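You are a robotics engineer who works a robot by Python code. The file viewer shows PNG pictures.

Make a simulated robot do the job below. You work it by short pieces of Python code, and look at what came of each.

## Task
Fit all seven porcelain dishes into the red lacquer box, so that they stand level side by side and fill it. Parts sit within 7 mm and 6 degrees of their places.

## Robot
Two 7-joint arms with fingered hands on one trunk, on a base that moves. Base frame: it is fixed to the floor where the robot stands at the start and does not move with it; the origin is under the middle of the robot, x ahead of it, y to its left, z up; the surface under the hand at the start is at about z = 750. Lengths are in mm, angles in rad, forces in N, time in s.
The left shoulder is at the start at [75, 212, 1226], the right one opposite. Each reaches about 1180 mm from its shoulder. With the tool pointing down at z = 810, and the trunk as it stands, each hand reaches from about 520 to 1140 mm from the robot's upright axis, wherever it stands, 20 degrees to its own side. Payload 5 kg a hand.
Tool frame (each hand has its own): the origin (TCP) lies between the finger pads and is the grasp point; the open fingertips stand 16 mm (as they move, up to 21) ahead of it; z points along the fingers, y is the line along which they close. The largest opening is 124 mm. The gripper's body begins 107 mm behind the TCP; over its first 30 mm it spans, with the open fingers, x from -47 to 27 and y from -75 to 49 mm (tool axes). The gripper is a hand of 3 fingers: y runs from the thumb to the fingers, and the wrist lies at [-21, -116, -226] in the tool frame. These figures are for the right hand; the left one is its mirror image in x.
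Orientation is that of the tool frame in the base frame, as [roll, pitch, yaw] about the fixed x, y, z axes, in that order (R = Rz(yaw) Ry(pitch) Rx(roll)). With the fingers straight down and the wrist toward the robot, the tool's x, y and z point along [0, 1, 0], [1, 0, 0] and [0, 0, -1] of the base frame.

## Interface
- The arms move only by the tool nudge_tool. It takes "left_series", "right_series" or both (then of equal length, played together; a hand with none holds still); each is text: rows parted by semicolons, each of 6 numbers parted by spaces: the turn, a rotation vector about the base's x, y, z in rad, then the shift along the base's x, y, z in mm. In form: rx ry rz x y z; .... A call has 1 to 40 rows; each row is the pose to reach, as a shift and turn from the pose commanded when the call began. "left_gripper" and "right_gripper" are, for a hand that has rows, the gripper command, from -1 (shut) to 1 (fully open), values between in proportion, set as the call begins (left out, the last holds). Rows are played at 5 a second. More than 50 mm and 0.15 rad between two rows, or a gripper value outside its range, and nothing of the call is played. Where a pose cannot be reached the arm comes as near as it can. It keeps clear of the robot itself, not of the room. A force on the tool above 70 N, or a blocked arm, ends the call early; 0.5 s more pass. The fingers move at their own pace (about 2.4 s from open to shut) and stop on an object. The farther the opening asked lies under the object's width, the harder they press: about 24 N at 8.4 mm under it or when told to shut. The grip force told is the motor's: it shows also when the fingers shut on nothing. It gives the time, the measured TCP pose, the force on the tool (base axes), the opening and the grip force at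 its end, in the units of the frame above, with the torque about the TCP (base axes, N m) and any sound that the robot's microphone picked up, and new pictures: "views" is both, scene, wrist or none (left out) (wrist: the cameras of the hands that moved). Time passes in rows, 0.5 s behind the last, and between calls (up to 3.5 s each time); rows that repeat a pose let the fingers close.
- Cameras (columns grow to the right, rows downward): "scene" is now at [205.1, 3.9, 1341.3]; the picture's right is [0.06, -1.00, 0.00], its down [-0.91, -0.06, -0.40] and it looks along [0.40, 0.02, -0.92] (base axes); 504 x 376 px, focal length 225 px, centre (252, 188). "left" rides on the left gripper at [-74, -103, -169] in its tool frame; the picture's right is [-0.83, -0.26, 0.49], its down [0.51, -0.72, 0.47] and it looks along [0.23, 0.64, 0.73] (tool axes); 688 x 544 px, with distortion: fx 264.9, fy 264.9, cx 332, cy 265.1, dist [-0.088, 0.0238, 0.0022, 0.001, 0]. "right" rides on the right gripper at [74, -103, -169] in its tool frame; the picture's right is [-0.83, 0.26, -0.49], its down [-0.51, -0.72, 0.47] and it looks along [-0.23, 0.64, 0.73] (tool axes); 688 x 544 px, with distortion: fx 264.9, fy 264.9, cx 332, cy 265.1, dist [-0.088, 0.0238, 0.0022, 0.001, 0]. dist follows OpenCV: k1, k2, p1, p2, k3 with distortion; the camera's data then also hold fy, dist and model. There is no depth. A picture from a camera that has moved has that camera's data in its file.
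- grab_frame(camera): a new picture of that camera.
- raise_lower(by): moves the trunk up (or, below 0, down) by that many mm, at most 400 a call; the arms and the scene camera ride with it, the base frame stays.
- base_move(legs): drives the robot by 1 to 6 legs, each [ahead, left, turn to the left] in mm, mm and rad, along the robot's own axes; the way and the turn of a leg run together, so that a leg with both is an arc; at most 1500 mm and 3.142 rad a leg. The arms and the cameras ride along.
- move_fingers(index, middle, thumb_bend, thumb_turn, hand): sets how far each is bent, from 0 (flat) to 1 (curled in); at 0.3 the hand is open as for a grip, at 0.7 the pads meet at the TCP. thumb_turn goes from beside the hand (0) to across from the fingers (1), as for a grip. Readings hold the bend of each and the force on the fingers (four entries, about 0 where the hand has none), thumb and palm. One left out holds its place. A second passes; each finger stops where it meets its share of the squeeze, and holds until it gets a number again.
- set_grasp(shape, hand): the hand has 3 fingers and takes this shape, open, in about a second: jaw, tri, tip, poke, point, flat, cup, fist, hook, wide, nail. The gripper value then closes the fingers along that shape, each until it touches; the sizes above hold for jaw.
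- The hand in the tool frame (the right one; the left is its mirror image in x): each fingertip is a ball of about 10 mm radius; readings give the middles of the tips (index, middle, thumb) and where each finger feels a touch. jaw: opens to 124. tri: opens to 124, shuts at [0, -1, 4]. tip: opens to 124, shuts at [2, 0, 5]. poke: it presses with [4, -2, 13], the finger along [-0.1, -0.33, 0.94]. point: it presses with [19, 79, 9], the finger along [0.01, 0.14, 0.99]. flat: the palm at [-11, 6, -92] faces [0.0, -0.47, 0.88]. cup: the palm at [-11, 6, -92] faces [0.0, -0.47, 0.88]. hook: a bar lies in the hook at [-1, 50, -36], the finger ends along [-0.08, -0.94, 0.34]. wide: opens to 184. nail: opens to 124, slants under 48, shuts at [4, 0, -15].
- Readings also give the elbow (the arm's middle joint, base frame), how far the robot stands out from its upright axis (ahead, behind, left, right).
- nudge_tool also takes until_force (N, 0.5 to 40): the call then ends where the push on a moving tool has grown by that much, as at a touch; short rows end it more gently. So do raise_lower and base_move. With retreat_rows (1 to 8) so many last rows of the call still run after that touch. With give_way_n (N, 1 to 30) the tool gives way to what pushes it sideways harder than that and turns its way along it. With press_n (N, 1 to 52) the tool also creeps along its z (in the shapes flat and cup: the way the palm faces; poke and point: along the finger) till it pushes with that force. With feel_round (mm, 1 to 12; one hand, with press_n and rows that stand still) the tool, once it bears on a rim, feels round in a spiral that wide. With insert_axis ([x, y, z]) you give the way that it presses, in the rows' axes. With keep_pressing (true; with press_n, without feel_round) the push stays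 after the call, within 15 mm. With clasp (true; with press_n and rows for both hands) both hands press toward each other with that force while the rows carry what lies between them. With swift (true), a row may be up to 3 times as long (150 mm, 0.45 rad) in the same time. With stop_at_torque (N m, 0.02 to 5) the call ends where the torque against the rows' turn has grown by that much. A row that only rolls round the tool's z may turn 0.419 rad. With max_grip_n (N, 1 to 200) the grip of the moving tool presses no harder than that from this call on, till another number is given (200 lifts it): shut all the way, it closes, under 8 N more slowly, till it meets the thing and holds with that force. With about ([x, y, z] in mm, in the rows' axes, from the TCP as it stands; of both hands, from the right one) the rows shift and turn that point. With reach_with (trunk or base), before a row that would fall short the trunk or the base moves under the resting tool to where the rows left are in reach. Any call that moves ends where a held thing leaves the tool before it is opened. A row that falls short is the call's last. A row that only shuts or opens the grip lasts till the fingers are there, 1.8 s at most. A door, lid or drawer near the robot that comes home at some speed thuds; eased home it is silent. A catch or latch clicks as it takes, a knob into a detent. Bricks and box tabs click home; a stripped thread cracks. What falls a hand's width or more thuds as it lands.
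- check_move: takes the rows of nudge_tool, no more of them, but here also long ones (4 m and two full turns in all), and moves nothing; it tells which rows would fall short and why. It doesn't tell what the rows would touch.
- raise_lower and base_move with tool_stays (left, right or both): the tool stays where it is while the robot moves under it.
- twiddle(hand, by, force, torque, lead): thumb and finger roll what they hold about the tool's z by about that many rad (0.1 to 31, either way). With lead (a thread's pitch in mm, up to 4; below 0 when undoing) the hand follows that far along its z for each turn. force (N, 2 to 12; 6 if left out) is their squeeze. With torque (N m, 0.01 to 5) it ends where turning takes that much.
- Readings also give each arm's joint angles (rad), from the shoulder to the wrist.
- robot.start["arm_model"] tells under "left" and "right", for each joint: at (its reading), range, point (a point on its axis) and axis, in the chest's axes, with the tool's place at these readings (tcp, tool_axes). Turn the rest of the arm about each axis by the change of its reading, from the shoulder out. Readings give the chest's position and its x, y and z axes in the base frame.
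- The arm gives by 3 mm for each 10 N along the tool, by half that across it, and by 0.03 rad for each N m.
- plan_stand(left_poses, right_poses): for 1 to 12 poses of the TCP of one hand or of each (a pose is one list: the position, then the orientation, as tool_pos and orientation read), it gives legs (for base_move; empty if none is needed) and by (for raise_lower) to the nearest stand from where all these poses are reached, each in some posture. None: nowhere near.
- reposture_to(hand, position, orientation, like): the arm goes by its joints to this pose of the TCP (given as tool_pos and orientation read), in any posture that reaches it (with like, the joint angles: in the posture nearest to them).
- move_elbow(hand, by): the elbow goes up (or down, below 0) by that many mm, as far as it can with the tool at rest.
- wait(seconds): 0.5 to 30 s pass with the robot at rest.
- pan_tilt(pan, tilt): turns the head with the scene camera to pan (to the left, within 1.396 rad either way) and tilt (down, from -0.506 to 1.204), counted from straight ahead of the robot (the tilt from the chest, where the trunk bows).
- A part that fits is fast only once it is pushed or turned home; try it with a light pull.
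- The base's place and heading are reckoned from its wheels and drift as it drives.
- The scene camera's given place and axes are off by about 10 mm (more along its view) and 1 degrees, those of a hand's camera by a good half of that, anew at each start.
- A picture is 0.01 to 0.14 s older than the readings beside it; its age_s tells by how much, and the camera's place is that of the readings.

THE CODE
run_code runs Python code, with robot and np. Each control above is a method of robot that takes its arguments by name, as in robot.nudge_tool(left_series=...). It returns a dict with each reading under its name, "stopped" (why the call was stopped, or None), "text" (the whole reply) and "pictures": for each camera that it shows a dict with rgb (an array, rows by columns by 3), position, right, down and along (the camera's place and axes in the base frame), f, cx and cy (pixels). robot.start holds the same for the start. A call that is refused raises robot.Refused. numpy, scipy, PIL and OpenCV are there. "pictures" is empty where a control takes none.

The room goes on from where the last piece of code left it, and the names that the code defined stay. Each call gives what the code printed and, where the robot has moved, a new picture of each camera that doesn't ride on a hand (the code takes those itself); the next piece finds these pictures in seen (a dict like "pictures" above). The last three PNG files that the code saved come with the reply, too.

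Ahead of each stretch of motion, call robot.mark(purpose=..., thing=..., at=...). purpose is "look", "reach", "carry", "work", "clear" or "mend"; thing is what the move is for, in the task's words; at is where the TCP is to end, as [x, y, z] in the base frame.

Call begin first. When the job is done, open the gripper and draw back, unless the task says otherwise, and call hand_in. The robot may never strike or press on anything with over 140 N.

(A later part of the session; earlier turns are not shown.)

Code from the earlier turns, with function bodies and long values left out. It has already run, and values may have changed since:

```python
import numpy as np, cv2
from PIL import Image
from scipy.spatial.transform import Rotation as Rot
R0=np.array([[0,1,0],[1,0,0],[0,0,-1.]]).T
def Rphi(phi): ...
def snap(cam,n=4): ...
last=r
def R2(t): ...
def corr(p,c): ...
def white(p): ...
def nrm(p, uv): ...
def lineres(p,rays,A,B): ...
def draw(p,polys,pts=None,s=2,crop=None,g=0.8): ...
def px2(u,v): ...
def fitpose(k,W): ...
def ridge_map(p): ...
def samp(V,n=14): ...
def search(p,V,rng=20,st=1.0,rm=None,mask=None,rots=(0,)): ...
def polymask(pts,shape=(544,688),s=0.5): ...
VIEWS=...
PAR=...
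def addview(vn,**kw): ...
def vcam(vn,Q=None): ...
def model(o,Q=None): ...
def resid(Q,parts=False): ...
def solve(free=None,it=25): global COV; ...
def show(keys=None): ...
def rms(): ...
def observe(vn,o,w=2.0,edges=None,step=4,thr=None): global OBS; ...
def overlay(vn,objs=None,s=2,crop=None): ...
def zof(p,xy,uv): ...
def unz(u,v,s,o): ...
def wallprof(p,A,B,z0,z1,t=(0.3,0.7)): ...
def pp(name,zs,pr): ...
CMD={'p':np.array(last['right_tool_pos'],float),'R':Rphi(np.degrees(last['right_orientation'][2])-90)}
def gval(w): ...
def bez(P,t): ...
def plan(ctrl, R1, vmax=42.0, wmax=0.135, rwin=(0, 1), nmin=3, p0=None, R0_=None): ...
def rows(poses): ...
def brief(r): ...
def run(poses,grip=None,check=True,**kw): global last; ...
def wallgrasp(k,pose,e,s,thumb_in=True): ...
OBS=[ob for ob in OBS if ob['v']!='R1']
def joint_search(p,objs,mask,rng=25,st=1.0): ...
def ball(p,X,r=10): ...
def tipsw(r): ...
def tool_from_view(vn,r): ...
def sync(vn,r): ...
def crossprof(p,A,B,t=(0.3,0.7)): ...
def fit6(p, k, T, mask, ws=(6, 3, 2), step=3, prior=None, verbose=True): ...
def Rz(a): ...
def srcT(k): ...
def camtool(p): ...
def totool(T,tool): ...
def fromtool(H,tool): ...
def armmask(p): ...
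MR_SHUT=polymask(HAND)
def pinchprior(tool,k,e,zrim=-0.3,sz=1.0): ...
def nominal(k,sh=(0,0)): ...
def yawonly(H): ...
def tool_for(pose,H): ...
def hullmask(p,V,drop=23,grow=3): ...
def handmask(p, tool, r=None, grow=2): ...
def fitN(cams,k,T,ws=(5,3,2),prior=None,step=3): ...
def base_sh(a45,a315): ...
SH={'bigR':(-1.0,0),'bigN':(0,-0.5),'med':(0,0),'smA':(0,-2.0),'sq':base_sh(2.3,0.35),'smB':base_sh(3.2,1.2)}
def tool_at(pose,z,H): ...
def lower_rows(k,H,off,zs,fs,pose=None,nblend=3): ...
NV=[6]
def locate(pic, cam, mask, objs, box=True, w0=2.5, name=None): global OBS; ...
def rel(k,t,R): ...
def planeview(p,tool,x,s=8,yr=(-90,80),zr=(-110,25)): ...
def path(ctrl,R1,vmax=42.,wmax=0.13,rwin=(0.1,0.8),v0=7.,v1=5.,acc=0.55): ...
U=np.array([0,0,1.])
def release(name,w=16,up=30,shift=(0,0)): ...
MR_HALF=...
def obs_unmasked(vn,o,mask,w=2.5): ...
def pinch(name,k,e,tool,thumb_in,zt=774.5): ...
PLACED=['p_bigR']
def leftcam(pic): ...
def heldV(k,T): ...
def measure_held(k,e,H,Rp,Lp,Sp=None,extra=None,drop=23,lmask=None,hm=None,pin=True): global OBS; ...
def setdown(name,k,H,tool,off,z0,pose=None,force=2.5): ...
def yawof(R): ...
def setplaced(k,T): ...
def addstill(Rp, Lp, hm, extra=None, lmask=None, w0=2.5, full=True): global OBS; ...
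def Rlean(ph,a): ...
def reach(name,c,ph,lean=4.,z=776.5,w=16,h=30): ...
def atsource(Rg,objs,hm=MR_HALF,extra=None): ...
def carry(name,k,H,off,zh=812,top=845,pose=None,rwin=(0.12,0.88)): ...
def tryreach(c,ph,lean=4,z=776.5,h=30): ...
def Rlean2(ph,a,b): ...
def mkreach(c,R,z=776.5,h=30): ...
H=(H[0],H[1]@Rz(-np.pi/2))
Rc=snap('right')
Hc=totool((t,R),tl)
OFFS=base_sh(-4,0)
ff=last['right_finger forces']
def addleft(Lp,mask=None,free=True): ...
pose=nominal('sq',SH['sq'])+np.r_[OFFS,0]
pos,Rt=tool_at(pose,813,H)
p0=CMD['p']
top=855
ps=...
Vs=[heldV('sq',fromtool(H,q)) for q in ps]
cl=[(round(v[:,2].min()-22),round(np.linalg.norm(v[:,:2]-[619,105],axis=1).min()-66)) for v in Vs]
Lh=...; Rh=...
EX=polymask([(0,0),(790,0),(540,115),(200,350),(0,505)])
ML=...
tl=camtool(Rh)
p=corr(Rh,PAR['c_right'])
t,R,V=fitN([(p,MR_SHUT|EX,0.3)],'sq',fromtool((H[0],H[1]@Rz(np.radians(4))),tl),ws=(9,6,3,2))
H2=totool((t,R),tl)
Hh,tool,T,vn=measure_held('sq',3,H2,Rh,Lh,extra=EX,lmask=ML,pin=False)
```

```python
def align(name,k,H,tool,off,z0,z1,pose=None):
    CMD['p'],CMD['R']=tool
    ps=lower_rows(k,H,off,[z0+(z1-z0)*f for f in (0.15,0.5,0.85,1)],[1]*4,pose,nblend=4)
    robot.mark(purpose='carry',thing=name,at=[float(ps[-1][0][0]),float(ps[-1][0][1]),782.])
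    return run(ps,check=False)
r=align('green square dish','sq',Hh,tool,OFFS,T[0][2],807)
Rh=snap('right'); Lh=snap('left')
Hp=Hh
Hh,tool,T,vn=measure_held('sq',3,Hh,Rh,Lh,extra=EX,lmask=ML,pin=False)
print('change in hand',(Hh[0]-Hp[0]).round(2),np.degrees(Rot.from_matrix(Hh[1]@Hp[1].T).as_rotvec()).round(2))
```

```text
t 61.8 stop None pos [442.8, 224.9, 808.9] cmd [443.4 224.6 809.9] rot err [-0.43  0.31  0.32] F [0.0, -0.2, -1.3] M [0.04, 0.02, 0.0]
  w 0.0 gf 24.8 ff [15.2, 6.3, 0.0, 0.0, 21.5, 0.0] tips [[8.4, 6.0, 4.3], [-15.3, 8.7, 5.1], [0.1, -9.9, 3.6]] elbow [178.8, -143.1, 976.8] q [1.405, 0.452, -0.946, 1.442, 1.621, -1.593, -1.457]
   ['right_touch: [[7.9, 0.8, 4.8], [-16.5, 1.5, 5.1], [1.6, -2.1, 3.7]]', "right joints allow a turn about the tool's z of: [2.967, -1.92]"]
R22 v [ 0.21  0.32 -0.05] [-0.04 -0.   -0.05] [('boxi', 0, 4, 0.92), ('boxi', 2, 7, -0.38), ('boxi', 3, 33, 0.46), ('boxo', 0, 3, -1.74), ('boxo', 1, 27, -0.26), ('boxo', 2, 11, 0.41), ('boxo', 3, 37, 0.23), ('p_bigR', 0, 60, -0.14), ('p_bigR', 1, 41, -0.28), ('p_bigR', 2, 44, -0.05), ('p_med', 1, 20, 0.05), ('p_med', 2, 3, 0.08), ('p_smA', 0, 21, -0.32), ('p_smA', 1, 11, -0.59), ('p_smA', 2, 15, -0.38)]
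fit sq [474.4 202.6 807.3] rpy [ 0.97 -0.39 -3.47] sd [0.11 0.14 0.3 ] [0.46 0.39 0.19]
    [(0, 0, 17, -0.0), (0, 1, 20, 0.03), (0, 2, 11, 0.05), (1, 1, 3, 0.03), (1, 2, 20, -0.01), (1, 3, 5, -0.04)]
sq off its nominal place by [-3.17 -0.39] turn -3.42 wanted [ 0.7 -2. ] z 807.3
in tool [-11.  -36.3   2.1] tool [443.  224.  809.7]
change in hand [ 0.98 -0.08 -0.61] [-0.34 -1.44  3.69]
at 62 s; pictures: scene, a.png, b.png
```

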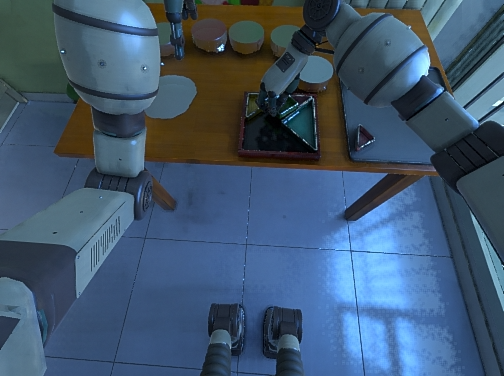

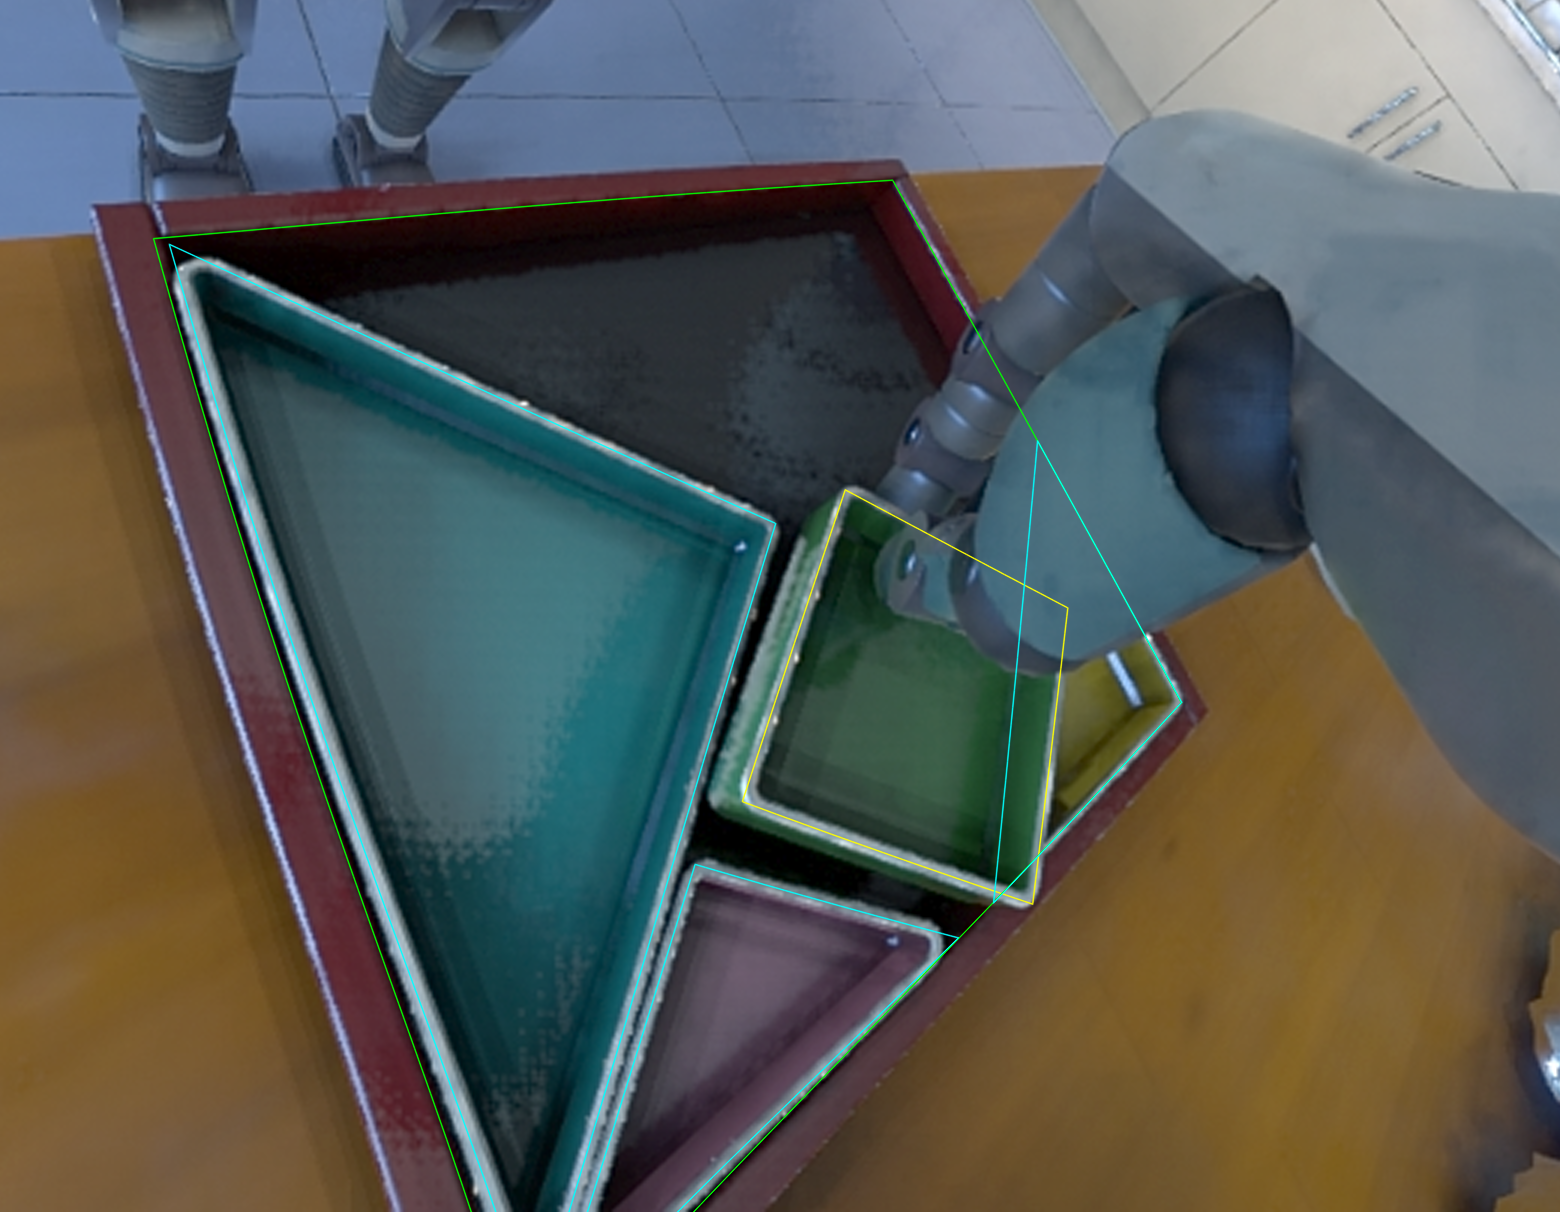

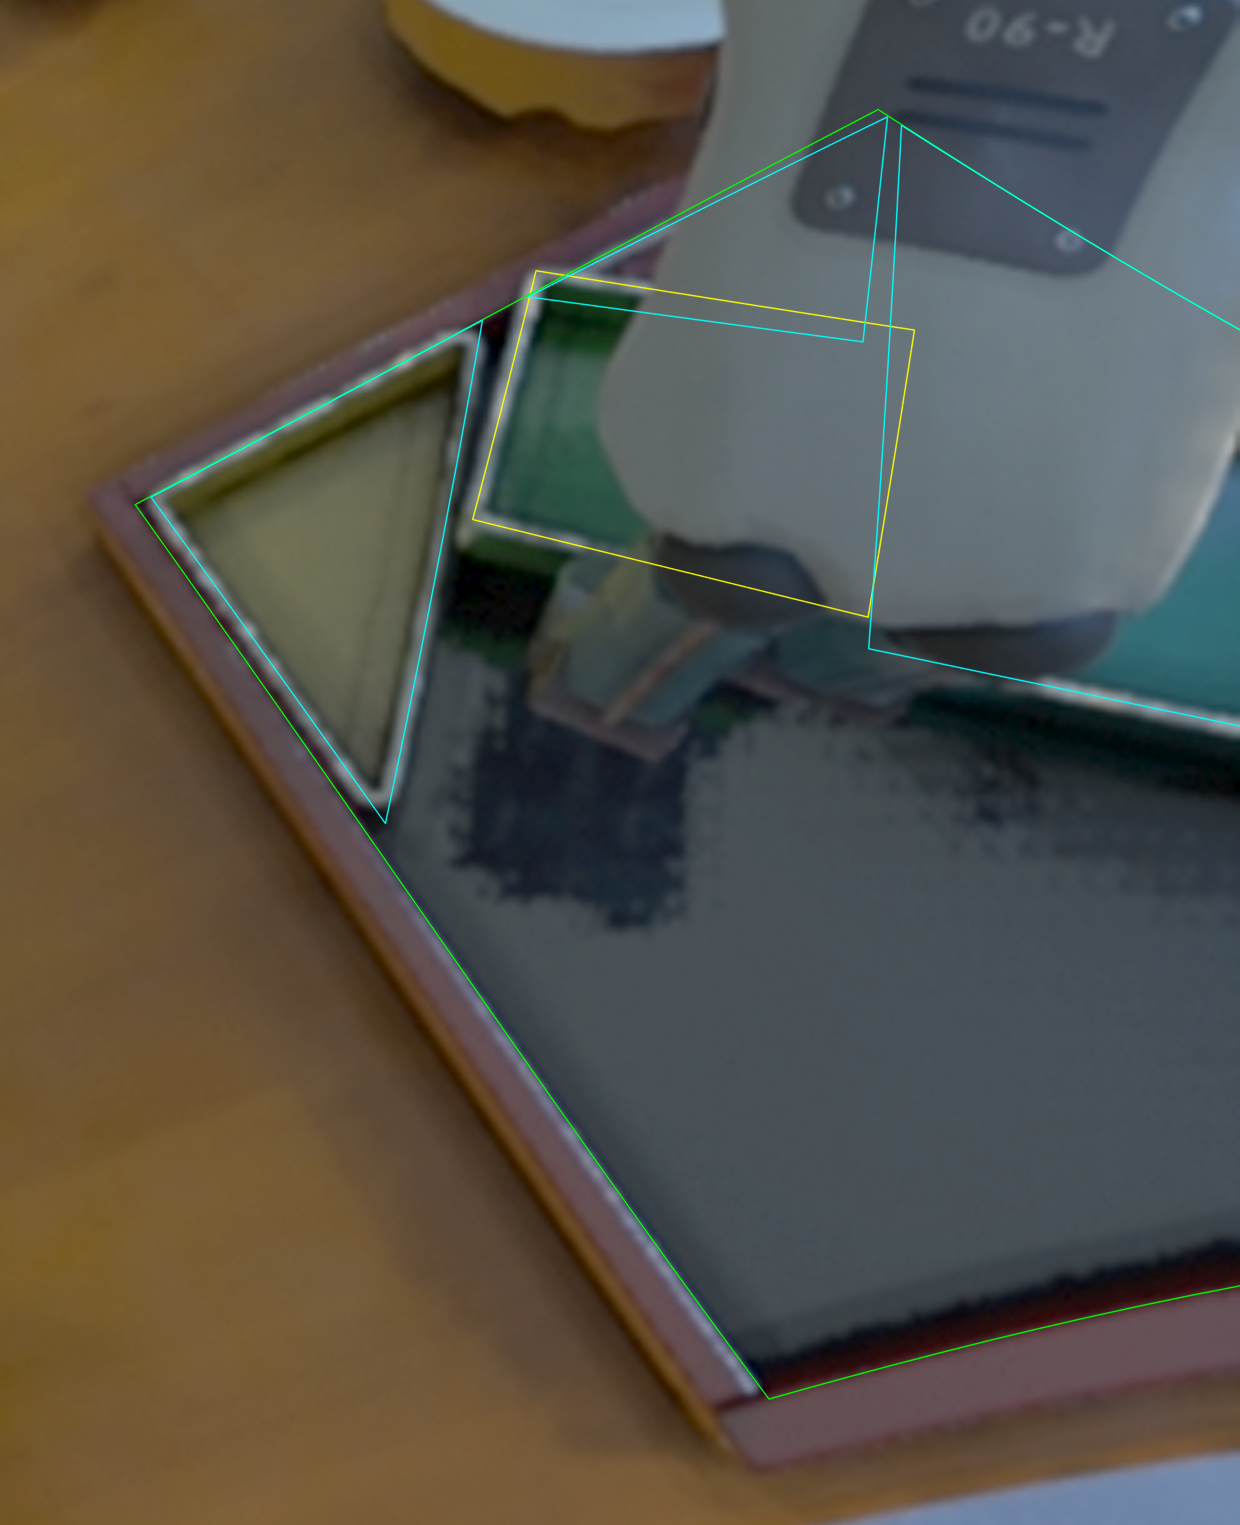

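```python
r=align('green square dish','sq',Hh,tool,OFFS,T[0][2],806)
Rh=snap('right'); Lh=snap('left')
Hp=Hh
Hh,tool,T,vn=measure_held('sq',3,Hh,Rh,Lh,extra=EX,lmask=ML,pin=False)
print('change in hand',(Hh[0]-Hp[0]).round(2),np.degrees(Rot.from_matrix(Hh[1]@Hp[1].T).as_rotvec()).round(2))
print('wanted',SH['sq']+OFFS)
```

```text
t 63.0 stop None pos [442.2, 222.8, 808.3] cmd [442.9 223.4 808.3] rot err [ 0.28 -0.06 -0.14] F [0.3, 0.3, -1.3] M [-0.03, 0.02, -0.01]
  w 0.0 gf 23.9 ff [15.1, 6.4, 0.1, 0.0, 21.5, 0.1] tips [[8.4, 6.0, 4.3], [-15.3, 8.7, 5.1], [0.1, -9.9, 3.6]] elbow [184.9, -137.3, 977.1] q [1.419, 0.438, -0.96, 1.417, 1.627, -1.632, -1.504]
   ['right_touch: [[7.8, 0.5, 5.2], [-16.2, 2.8, 5.0], [1.5, -1.7, 4.1]]', "right joints allow a turn about the tool's z of: [3.665, -1.745]"]
R23 v [ 0.38  0.28 -1.06] [-0.07  0.06 -0.08] [('boxi', 0, 11, 0.46), ('boxi', 2, 6, -0.41), ('boxi', 3, 33, 0.41), ('boxo', 1, 27, -0.21), ('boxo', 2, 9, 0.38), ('boxo', 3, 37, 0.2), ('p_bigR', 0, 63, -0.29), ('p_bigR', 1, 42, -0.1), ('p_bigR', 2, 44, -0.03), ('p_med', 1, 20, -0.11), ('p_med', 2, 5, -0.05), ('p_smA', 0, 22, -0.35), ('p_smA', 1, 13, -0.75), ('p_smA', 2, 15, -0.34)]
fit sq [475.8 203.2 806.6] rpy [ 0.14  0.04 -0.17] sd [0.11 0.13 0.31] [0.44 0.41 0.19]
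    [(0, 0, 19, 0.03), (0, 1, 20, -0.0), (0, 2, 12, -0.08), (1, 1, 4, -0.07), (1, 2, 20, 0.01), (1, 3, 4, -0.06)]
sq off its nominal place by [-1.73  0.2 ] turn -0.13 wanted [ 0.7 -2. ] z 806.6
in tool [-10.9 -36.4   1.6] tool [443.4 222.9 808.4]
change in hand [ 0.17 -0.07 -0.46] [-0.07  0.3   0.1 ]
wanted [-2.12132034  0.84852814]
at 63 s; pictures: scene, a.png, b.png
```

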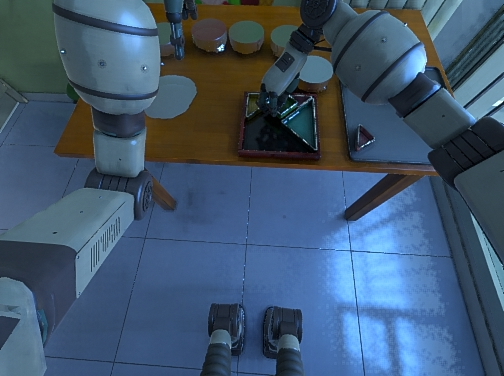

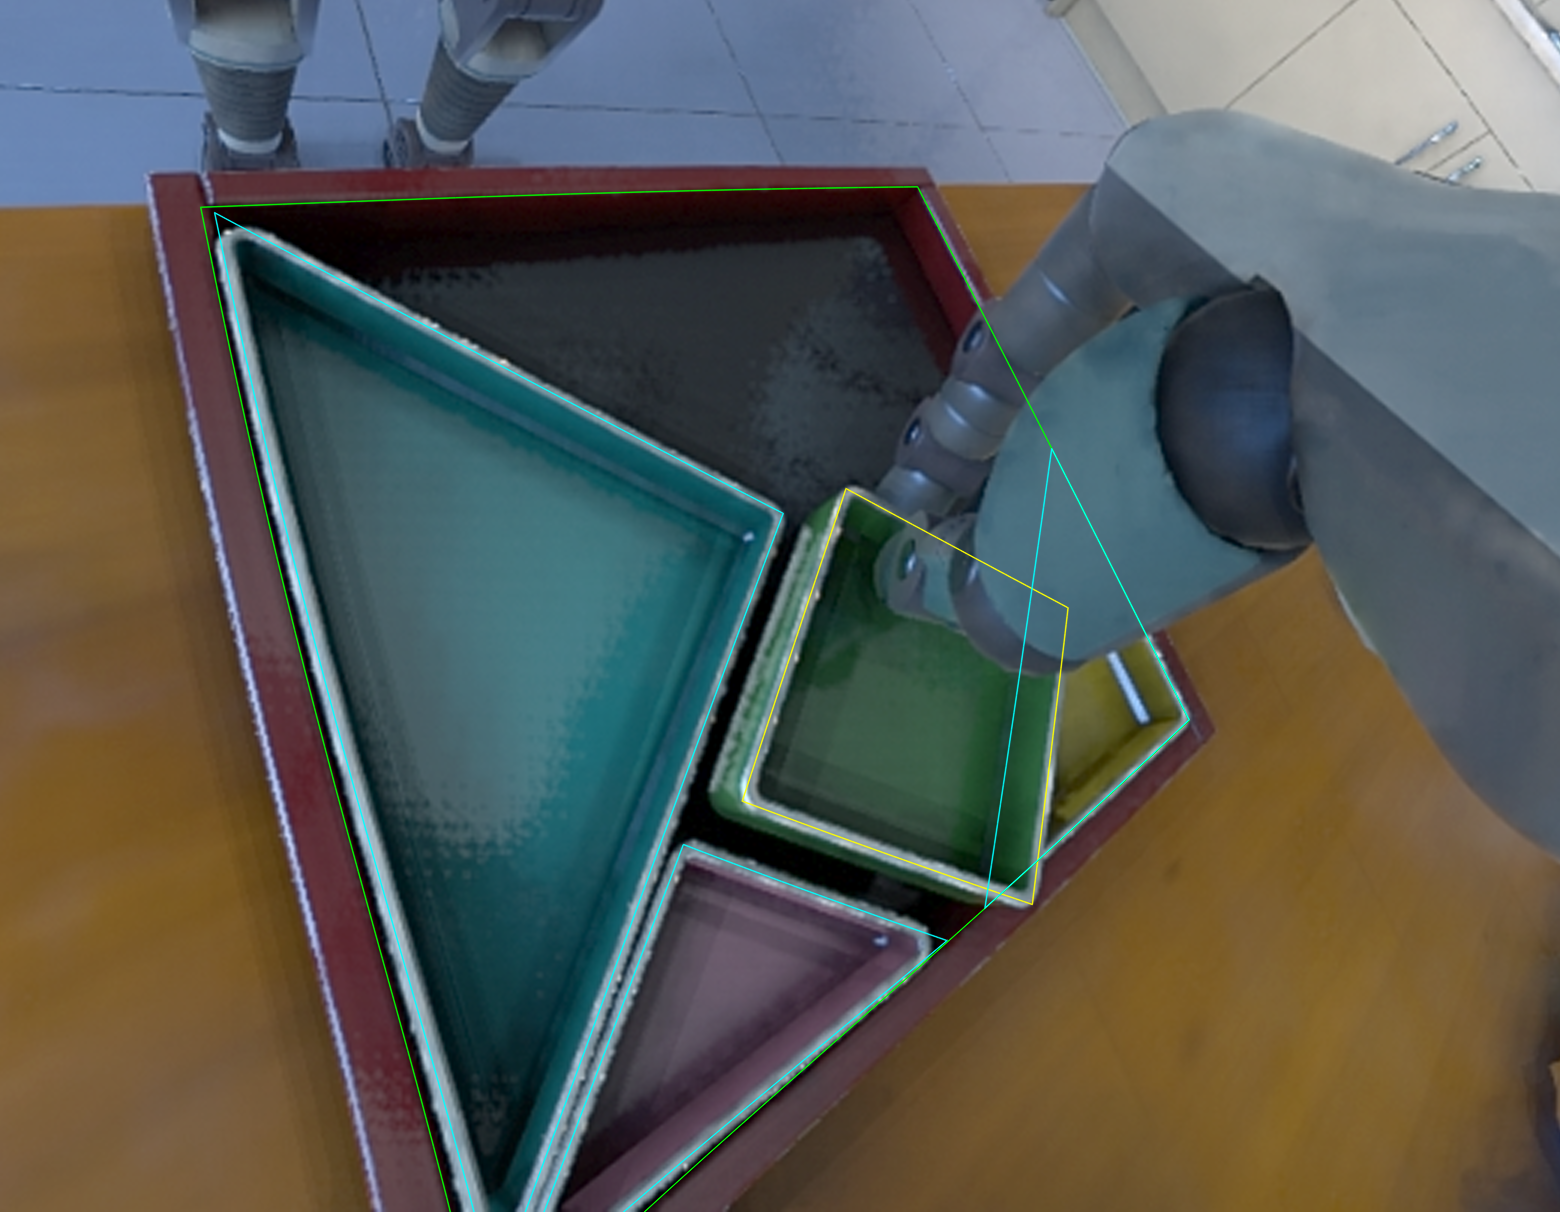

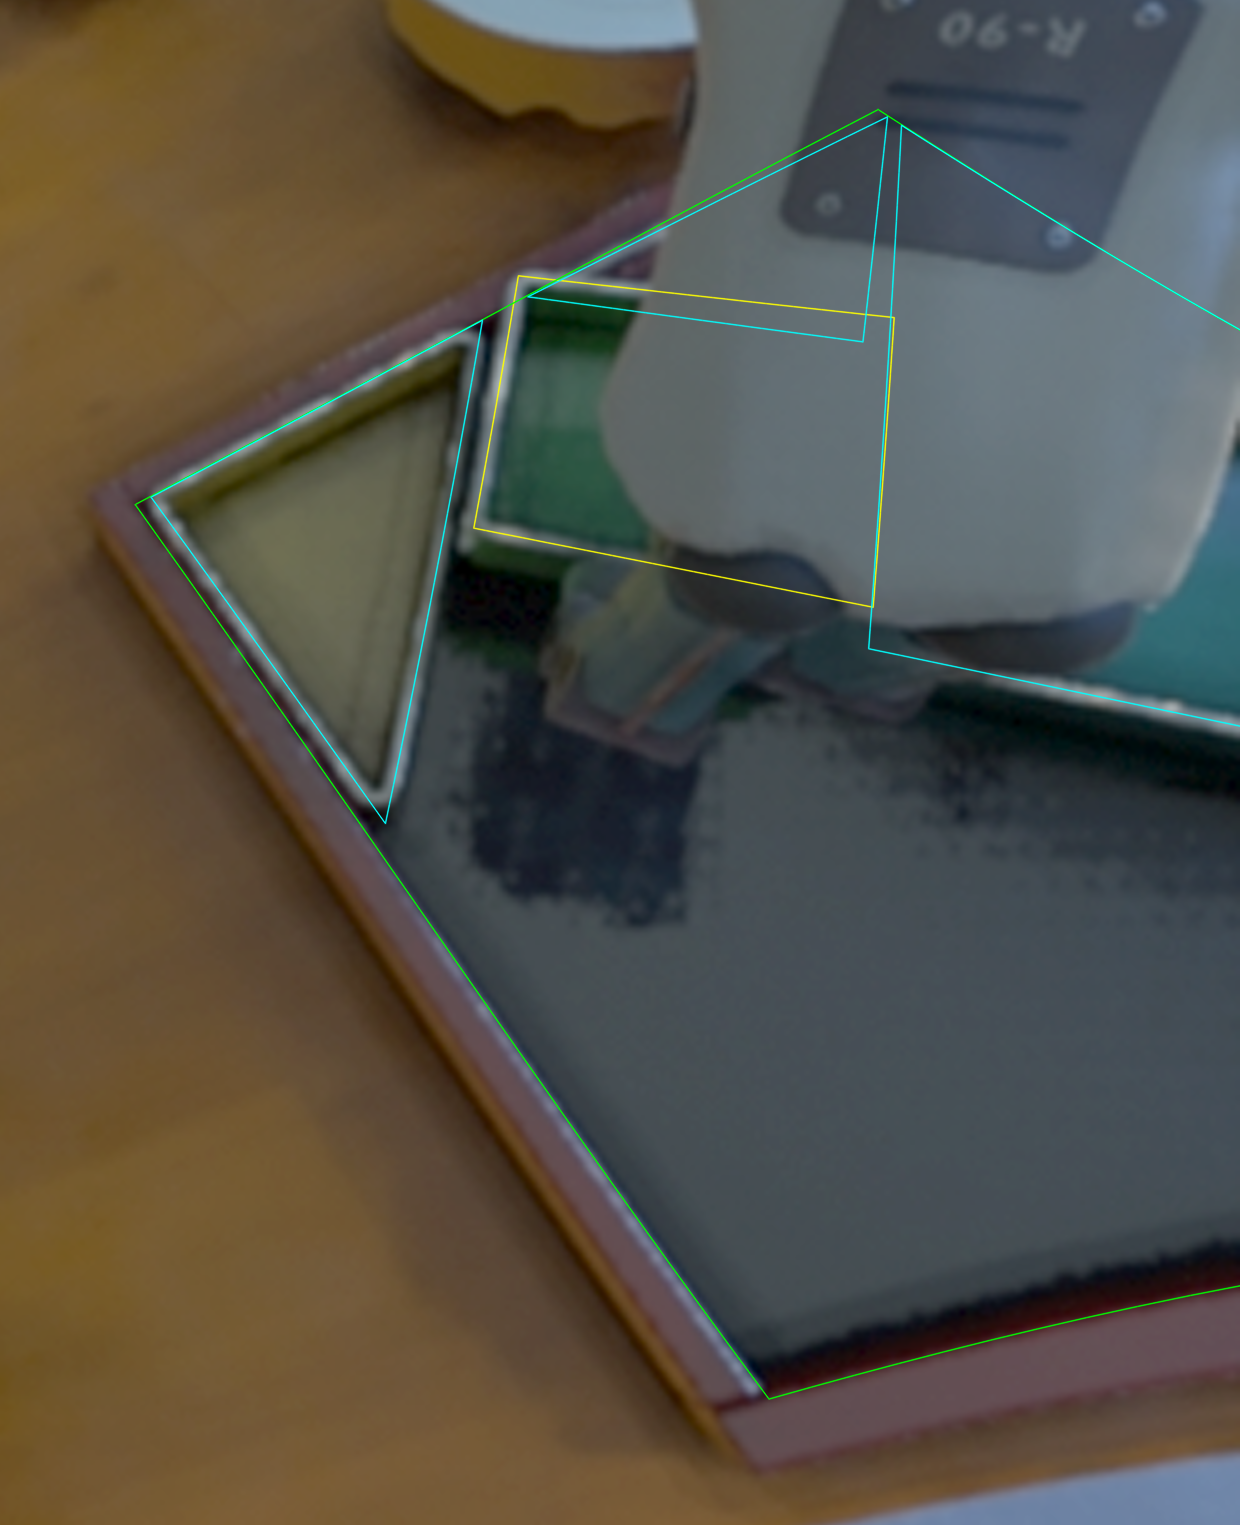

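```python
def setdown(name,k,H,tool,off,z0,pose=None,force=2.2):
    CMD['p'],CMD['R']=tool
    zs=([z0-0.5,z0-2.5,805] if z0>808.5 else [z0-1.2,z0-3.5])+[800,795.5,791,787.5,784.5,782.5,781,779.5,778]; fs=[1]*(len(zs)-8)+[0.9,0.55,0.15,0,0,0,0,0]
    ps=lower_rows(k,H,off,zs,fs,pose,nblend=3 if z0>808.5 else 1)
    print('end',ps[-3][0].round(1),np.degrees(Rot.from_matrix(ps[-3][1]@R0.T).as_rotvec()).round(1))
    robot.mark(purpose='carry',thing=name,at=[float(v) for v in ps[-3][0]])
    return run(ps,until_force=force)
r=setdown('green square dish','sq',Hh,tool,OFFS,T[0][2])
Rh=snap('right'); Lh=snap('left')
Hh,tool,T,vn=measure_held('sq',3,Hh,Rh,Lh,extra=EX,drop=3,pin=False)
```

```text
end [445.8 220.7 782.7] [ -0.5  -6.  131.9]
t 66.0 stop stopped in row 11 (right hand): the force on the tool changed by as much as was asked; the commanded pose now lies on the row's line, as far along as the tool got pos [445.7, 220.9, 781.1] cmd [445.7 220.9 781.1] rot err [0. 0. 0.] F [0.4, -0.2, 0.7] M [0.02, 0.06, -0.01]
  w 0.0 gf 24.1 ff [16.5, 7.7, 0.1, 0.0, 24.0, 0.0] tips [[8.6, 6.8, 5.5], [-16.0, 10.0, 5.2], [-1.1, -10.7, 4.1]] elbow [181.4, -134.2, 967.1] q [1.401, 0.428, -0.97, 1.379, 1.602, -1.618, -1.541]
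   ['right_touch: [[7.3, -0.1, 5.4], [-16.2, 0.2, 5.0], [0.1, -2.7, 4.4]]', "right joints allow a turn about the tool's z of: [3.665, -1.745]", "stopped in row 11 (right hand): the force on the tool changed by as much as was asked; the commanded pose now lies on the row's line, as far along as the tool got"]
R24 v [ 1.16  0.68 -0.4 ] [-0.08  0.1  -0.03] [('boxi', 0, 8, 0.29), ('boxi', 2, 5, -0.35), ('boxi', 3, 33, 0.35), ('boxo', 1, 25, -0.48), ('boxo', 2, 7, 0.38), ('boxo', 3, 35, 0.21), ('p_bigR', 0, 61, -0.21), ('p_bigR', 1, 23, -0.13), ('p_bigR', 2, 44, -0.17), ('p_med', 1, 28, 0.02), ('p_med', 2, 5, -0.16), ('p_smA', 1, 18, 0.08), ('p_smA', 2, 15, 0.01)]
fit sq [479.3 202.  781.5] rpy [-0.4   0.01  0.29] sd [0.1  0.18 0.32] [0.74 0.45 0.21]
    [(0, 0, 20, 0.01), (0, 1, 20, 0.01), (0, 2, 3, 0.06), (1, 2, 7, -0.02), (1, 3, 4, 0.06)]
sq off its nominal place by [ 1.73 -1.06] turn 0.33 wanted [ 0.7 -2. ] z 781.5
in tool [-11.8 -36.6   0.1] tool [446.  221.4 781.6]
at 66 s; pictures: scene, a.png, b.png
```

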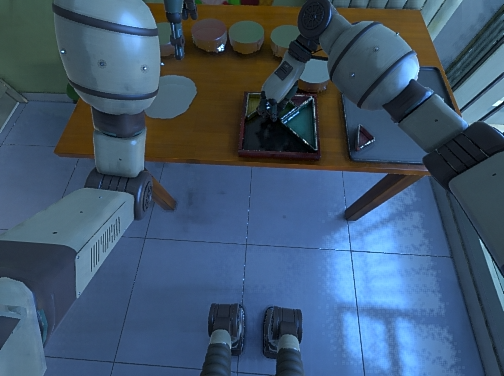

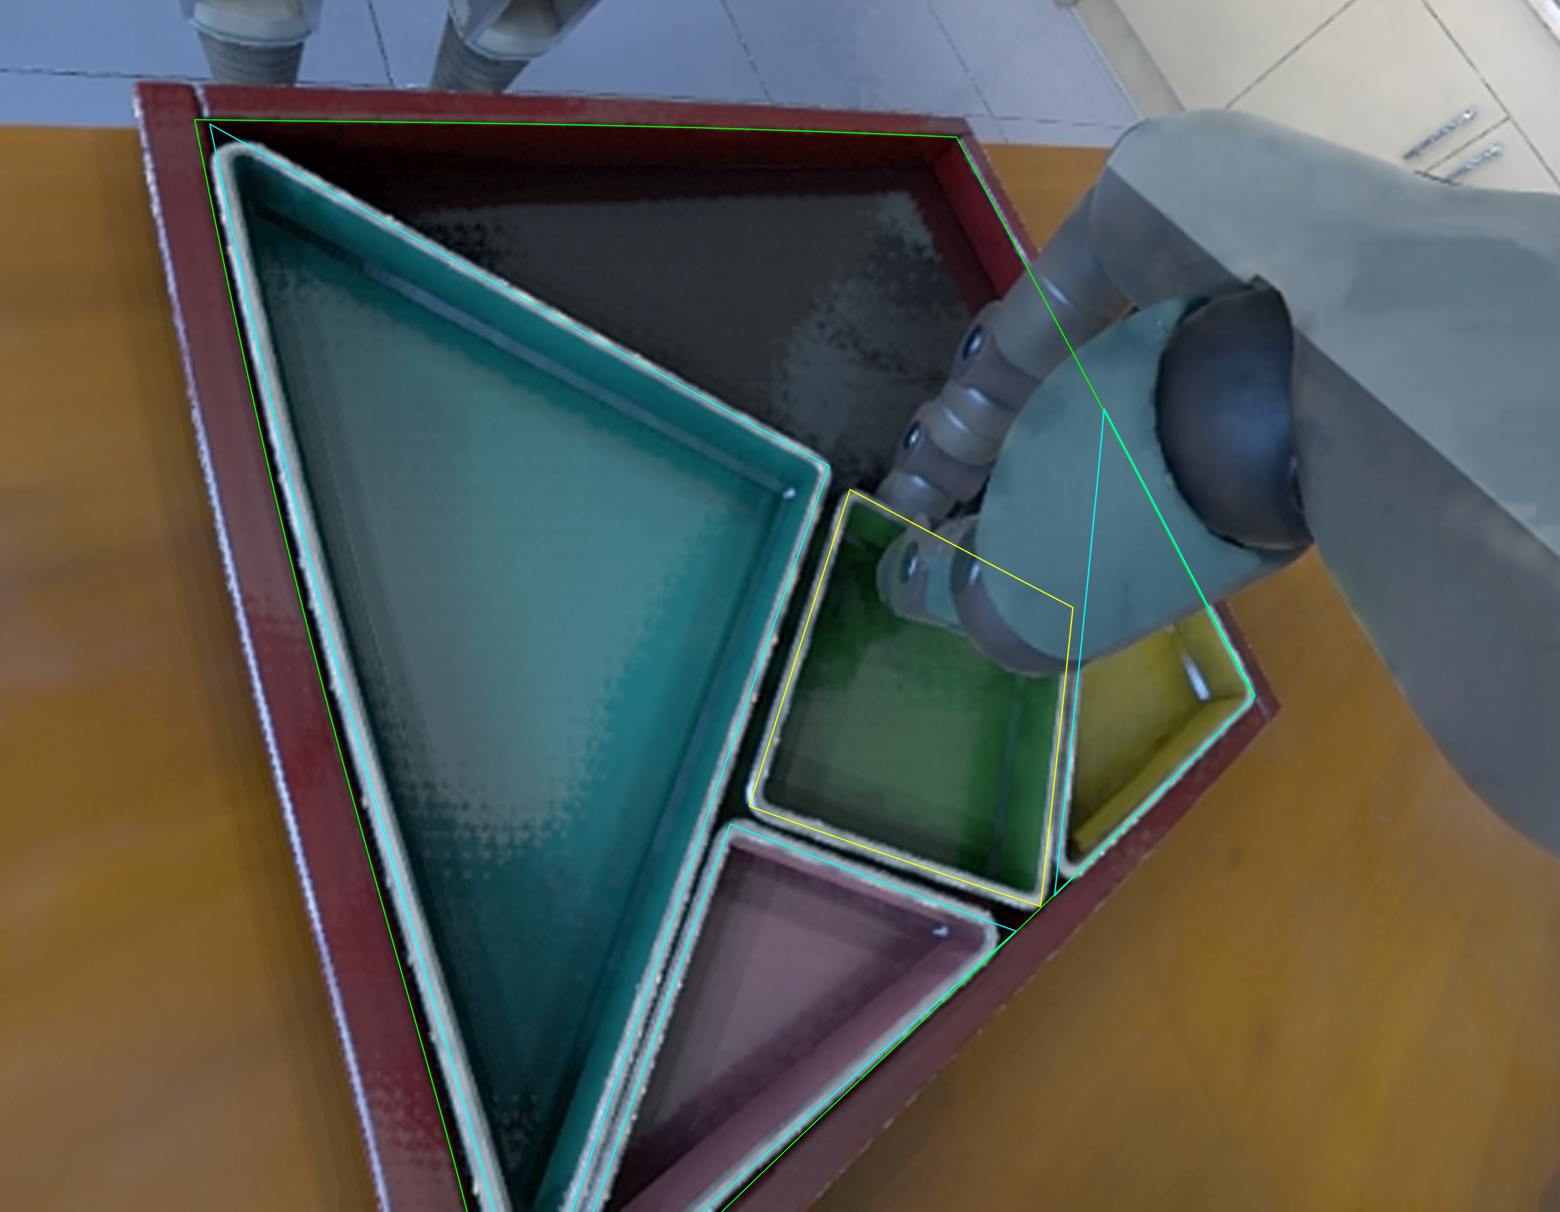

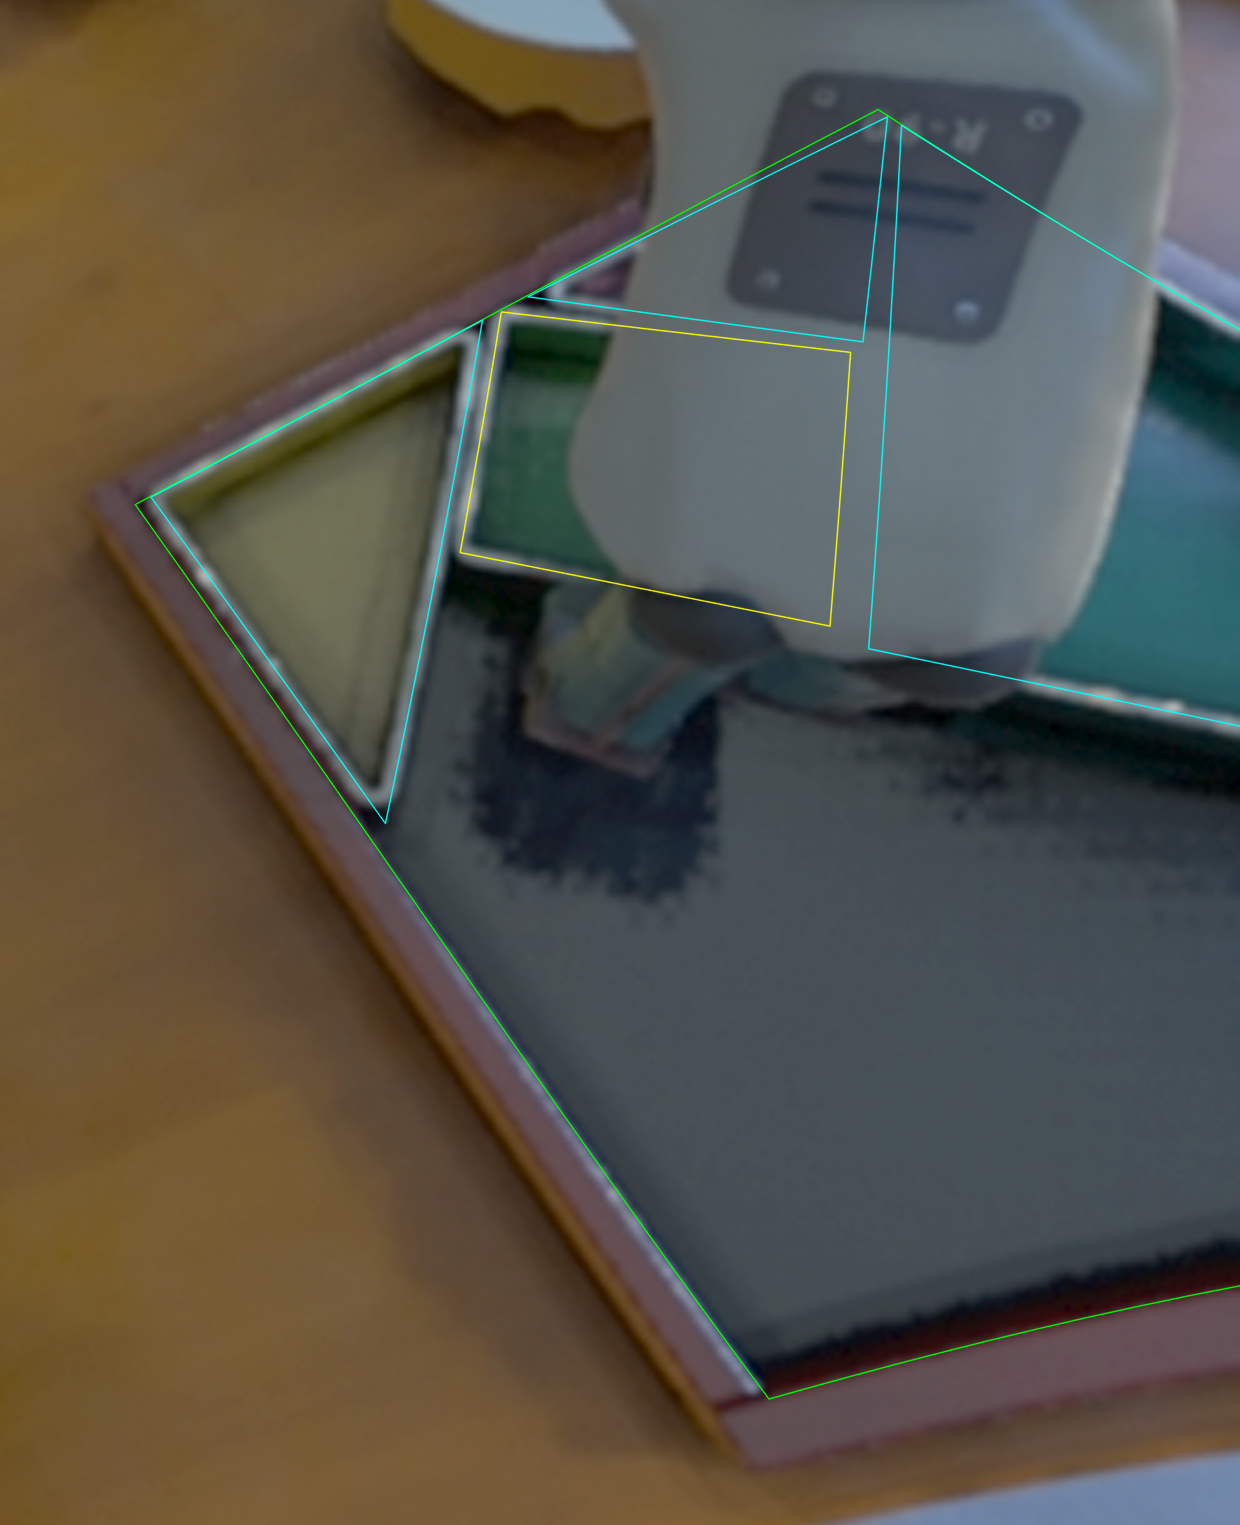

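```python
setplaced('sq',T); CMD['p'],CMD['R']=tool
r=release('green square dish',w=15)
Rs=snap('right'); Ls=snap('left')
vn,tool=addstill(Rs,None,MR_HALF,extra=EX); CMD['p'],CMD['R']=tool
c,ph=wallgrasp('bigN',PAR['s_bigN'],2,0,True); c=c+Rphi(ph)[:2,0]*2; print(c,ph)
r=reach('second big triangular dish',c,ph,lean=0,z=776.3,w=17)
Rg=snap('right'); Lg=snap('left')
Image.fromarray(draw(corr(Rg,PAR['c_right']),[(model('bigN'),(255,255,0))],None,2,None,0.7)).save('a.png')
vn,tool=atsource(Rg,['bigN','par']); show(['s_bigN'])
c,ph=wallgrasp('bigN',PAR['s_bigN'],2,0,True); print('wall in tool',(tool[1].T@(np.r_[c,PAR['zr'][0]]-tool[0])).round(2),tool[0].round(1))
ln=addleft(Lg); overlay(ln,PLACED+['boxi'],s=5,crop=(440,195,688,500)).save('b.png')
```

```text
t 68.6 stop None pos [444.5, 220.5, 811.0] cmd [446.  221.4 811.6] rot err [-0.02  0.12 -0.06] F [0.6, 0.2, 0.2] M [-0.02, -0.01, 0.0]
  w 14.7 gf 0.0 ff [0.1, 0.0, 0.0, 0.0, 0.0, 0.1] tips [[7.8, 17.0, 5.0], [-16.4, 17.3, 4.6], [0.0, -18.8, 4.6]] elbow [185.8, -139.3, 976.1] q [1.422, 0.435, -0.953, 1.412, 1.62, -1.644, -1.501]
   ["right joints allow a turn about the tool's z of: [3.665, -1.745]"]
bigR off its nominal place by [-1.89 -0.48] turn 0.2 wanted [-1.  0.] z 781.1
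med off its nominal place by [ 1.35 -1.19] turn 0.22 wanted [0 0] z 781.1
smA off its nominal place by [ 0.03 -2.88] turn -1.25 wanted [ 0.2 -2.3] z 781.1
sq off its nominal place by [ 1.48 -1.53] turn -0.11 wanted [ 0.7 -2. ] z 781.1
R25 [-0.12  0.11 -0.07] box [ 4.22487e+02  2.03007e+02 -1.00000e-03]
[ 566.58837835 -282.63155766] -25.129705423485444
28 rows; side offsets near the rim [0.6 0.  0. ]
t 74.7 stop None pos [565.2, -283.0, 775.2] cmd [ 566.6 -282.6  776.3] rot err [ 0.09 -0.21  0.16] F [-0.1, 0.0, 0.7] M [-0.04, 0.0, 0.01]
  w 16.4 gf 0.1 ff [0.0, 0.0, 0.1, 0.1, 0.1, 0.0] tips [[8.2, 18.0, 5.4], [-15.9, 17.7, 5.7], [0.1, -19.8, 2.8]] elbow [13.4, -327.7, 985.3] q [1.082, 0.897, -0.548, 1.456, 0.586, -1.148, 0.747]
   ["right joints allow a turn about the tool's z of: [2.269, -2.094]"]
R26 [-0.72  0.53  0.44] [('bigN', 0, 57, 0.04), ('bigN', 1, 29, 0.05), ('bigN', 2, 23, 0.05), ('par', 0, 3, 0.14), ('par', 1, 30, -0.18), ('par', 2, 19, 0.32), ('par', 3, 8, -0.08)]
s_bigN    [ 520.88 -263.41  -70.13] +- [0.07 0.05 0.05]
wall in tool [-0.64  1.14  0.82] [ 565.  -283.4  775.6]
L27 [ 0.069 -0.1   -0.087  0.     0.    -0.001] [ 0.088 -0.152  0.113 -0.    -0.    -0.   ] [('boxi', 2, 18, -0.28), ('boxi', 3, 10, 0.08), ('boxo', 1, 35, 0.53), ('boxo', 2, 25, -0.64), ('p_bigR', 0, 19, 0.03), ('p_bigR', 1, 38, -0.17), ('p_bigR', 2, 14, -0.06), ('p_med', 0, 43, -0.37), ('p_med', 1, 29, 0.06), ('p_med', 2, 28, 0.23), ('p_smA', 0, 27, -0.32), ('p_smA', 2, 11, 0.02), ('p_sq', 0, 20, -0.19), ('p_sq', 2, 18, -0.22), ('p_sq', 3, 20, 0.05)]
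bigR off its nominal place by [-1.89 -0.48] turn 0.19 wanted [-1.  0.] z 781.1
med off its nominal place by [ 1.36 -1.14] turn 0.21 wanted [0 0] z 781.1
smA off its nominal place by [ 0.02 -2.88] turn -1.25 wanted [ 0.2 -2.3] z 781.1
sq off its nominal place by [ 1.49 -1.52] turn -0.09 wanted [ 0.7 -2. ] z 781.1
at 75 s; pictures: scene, a.png, b.png
```

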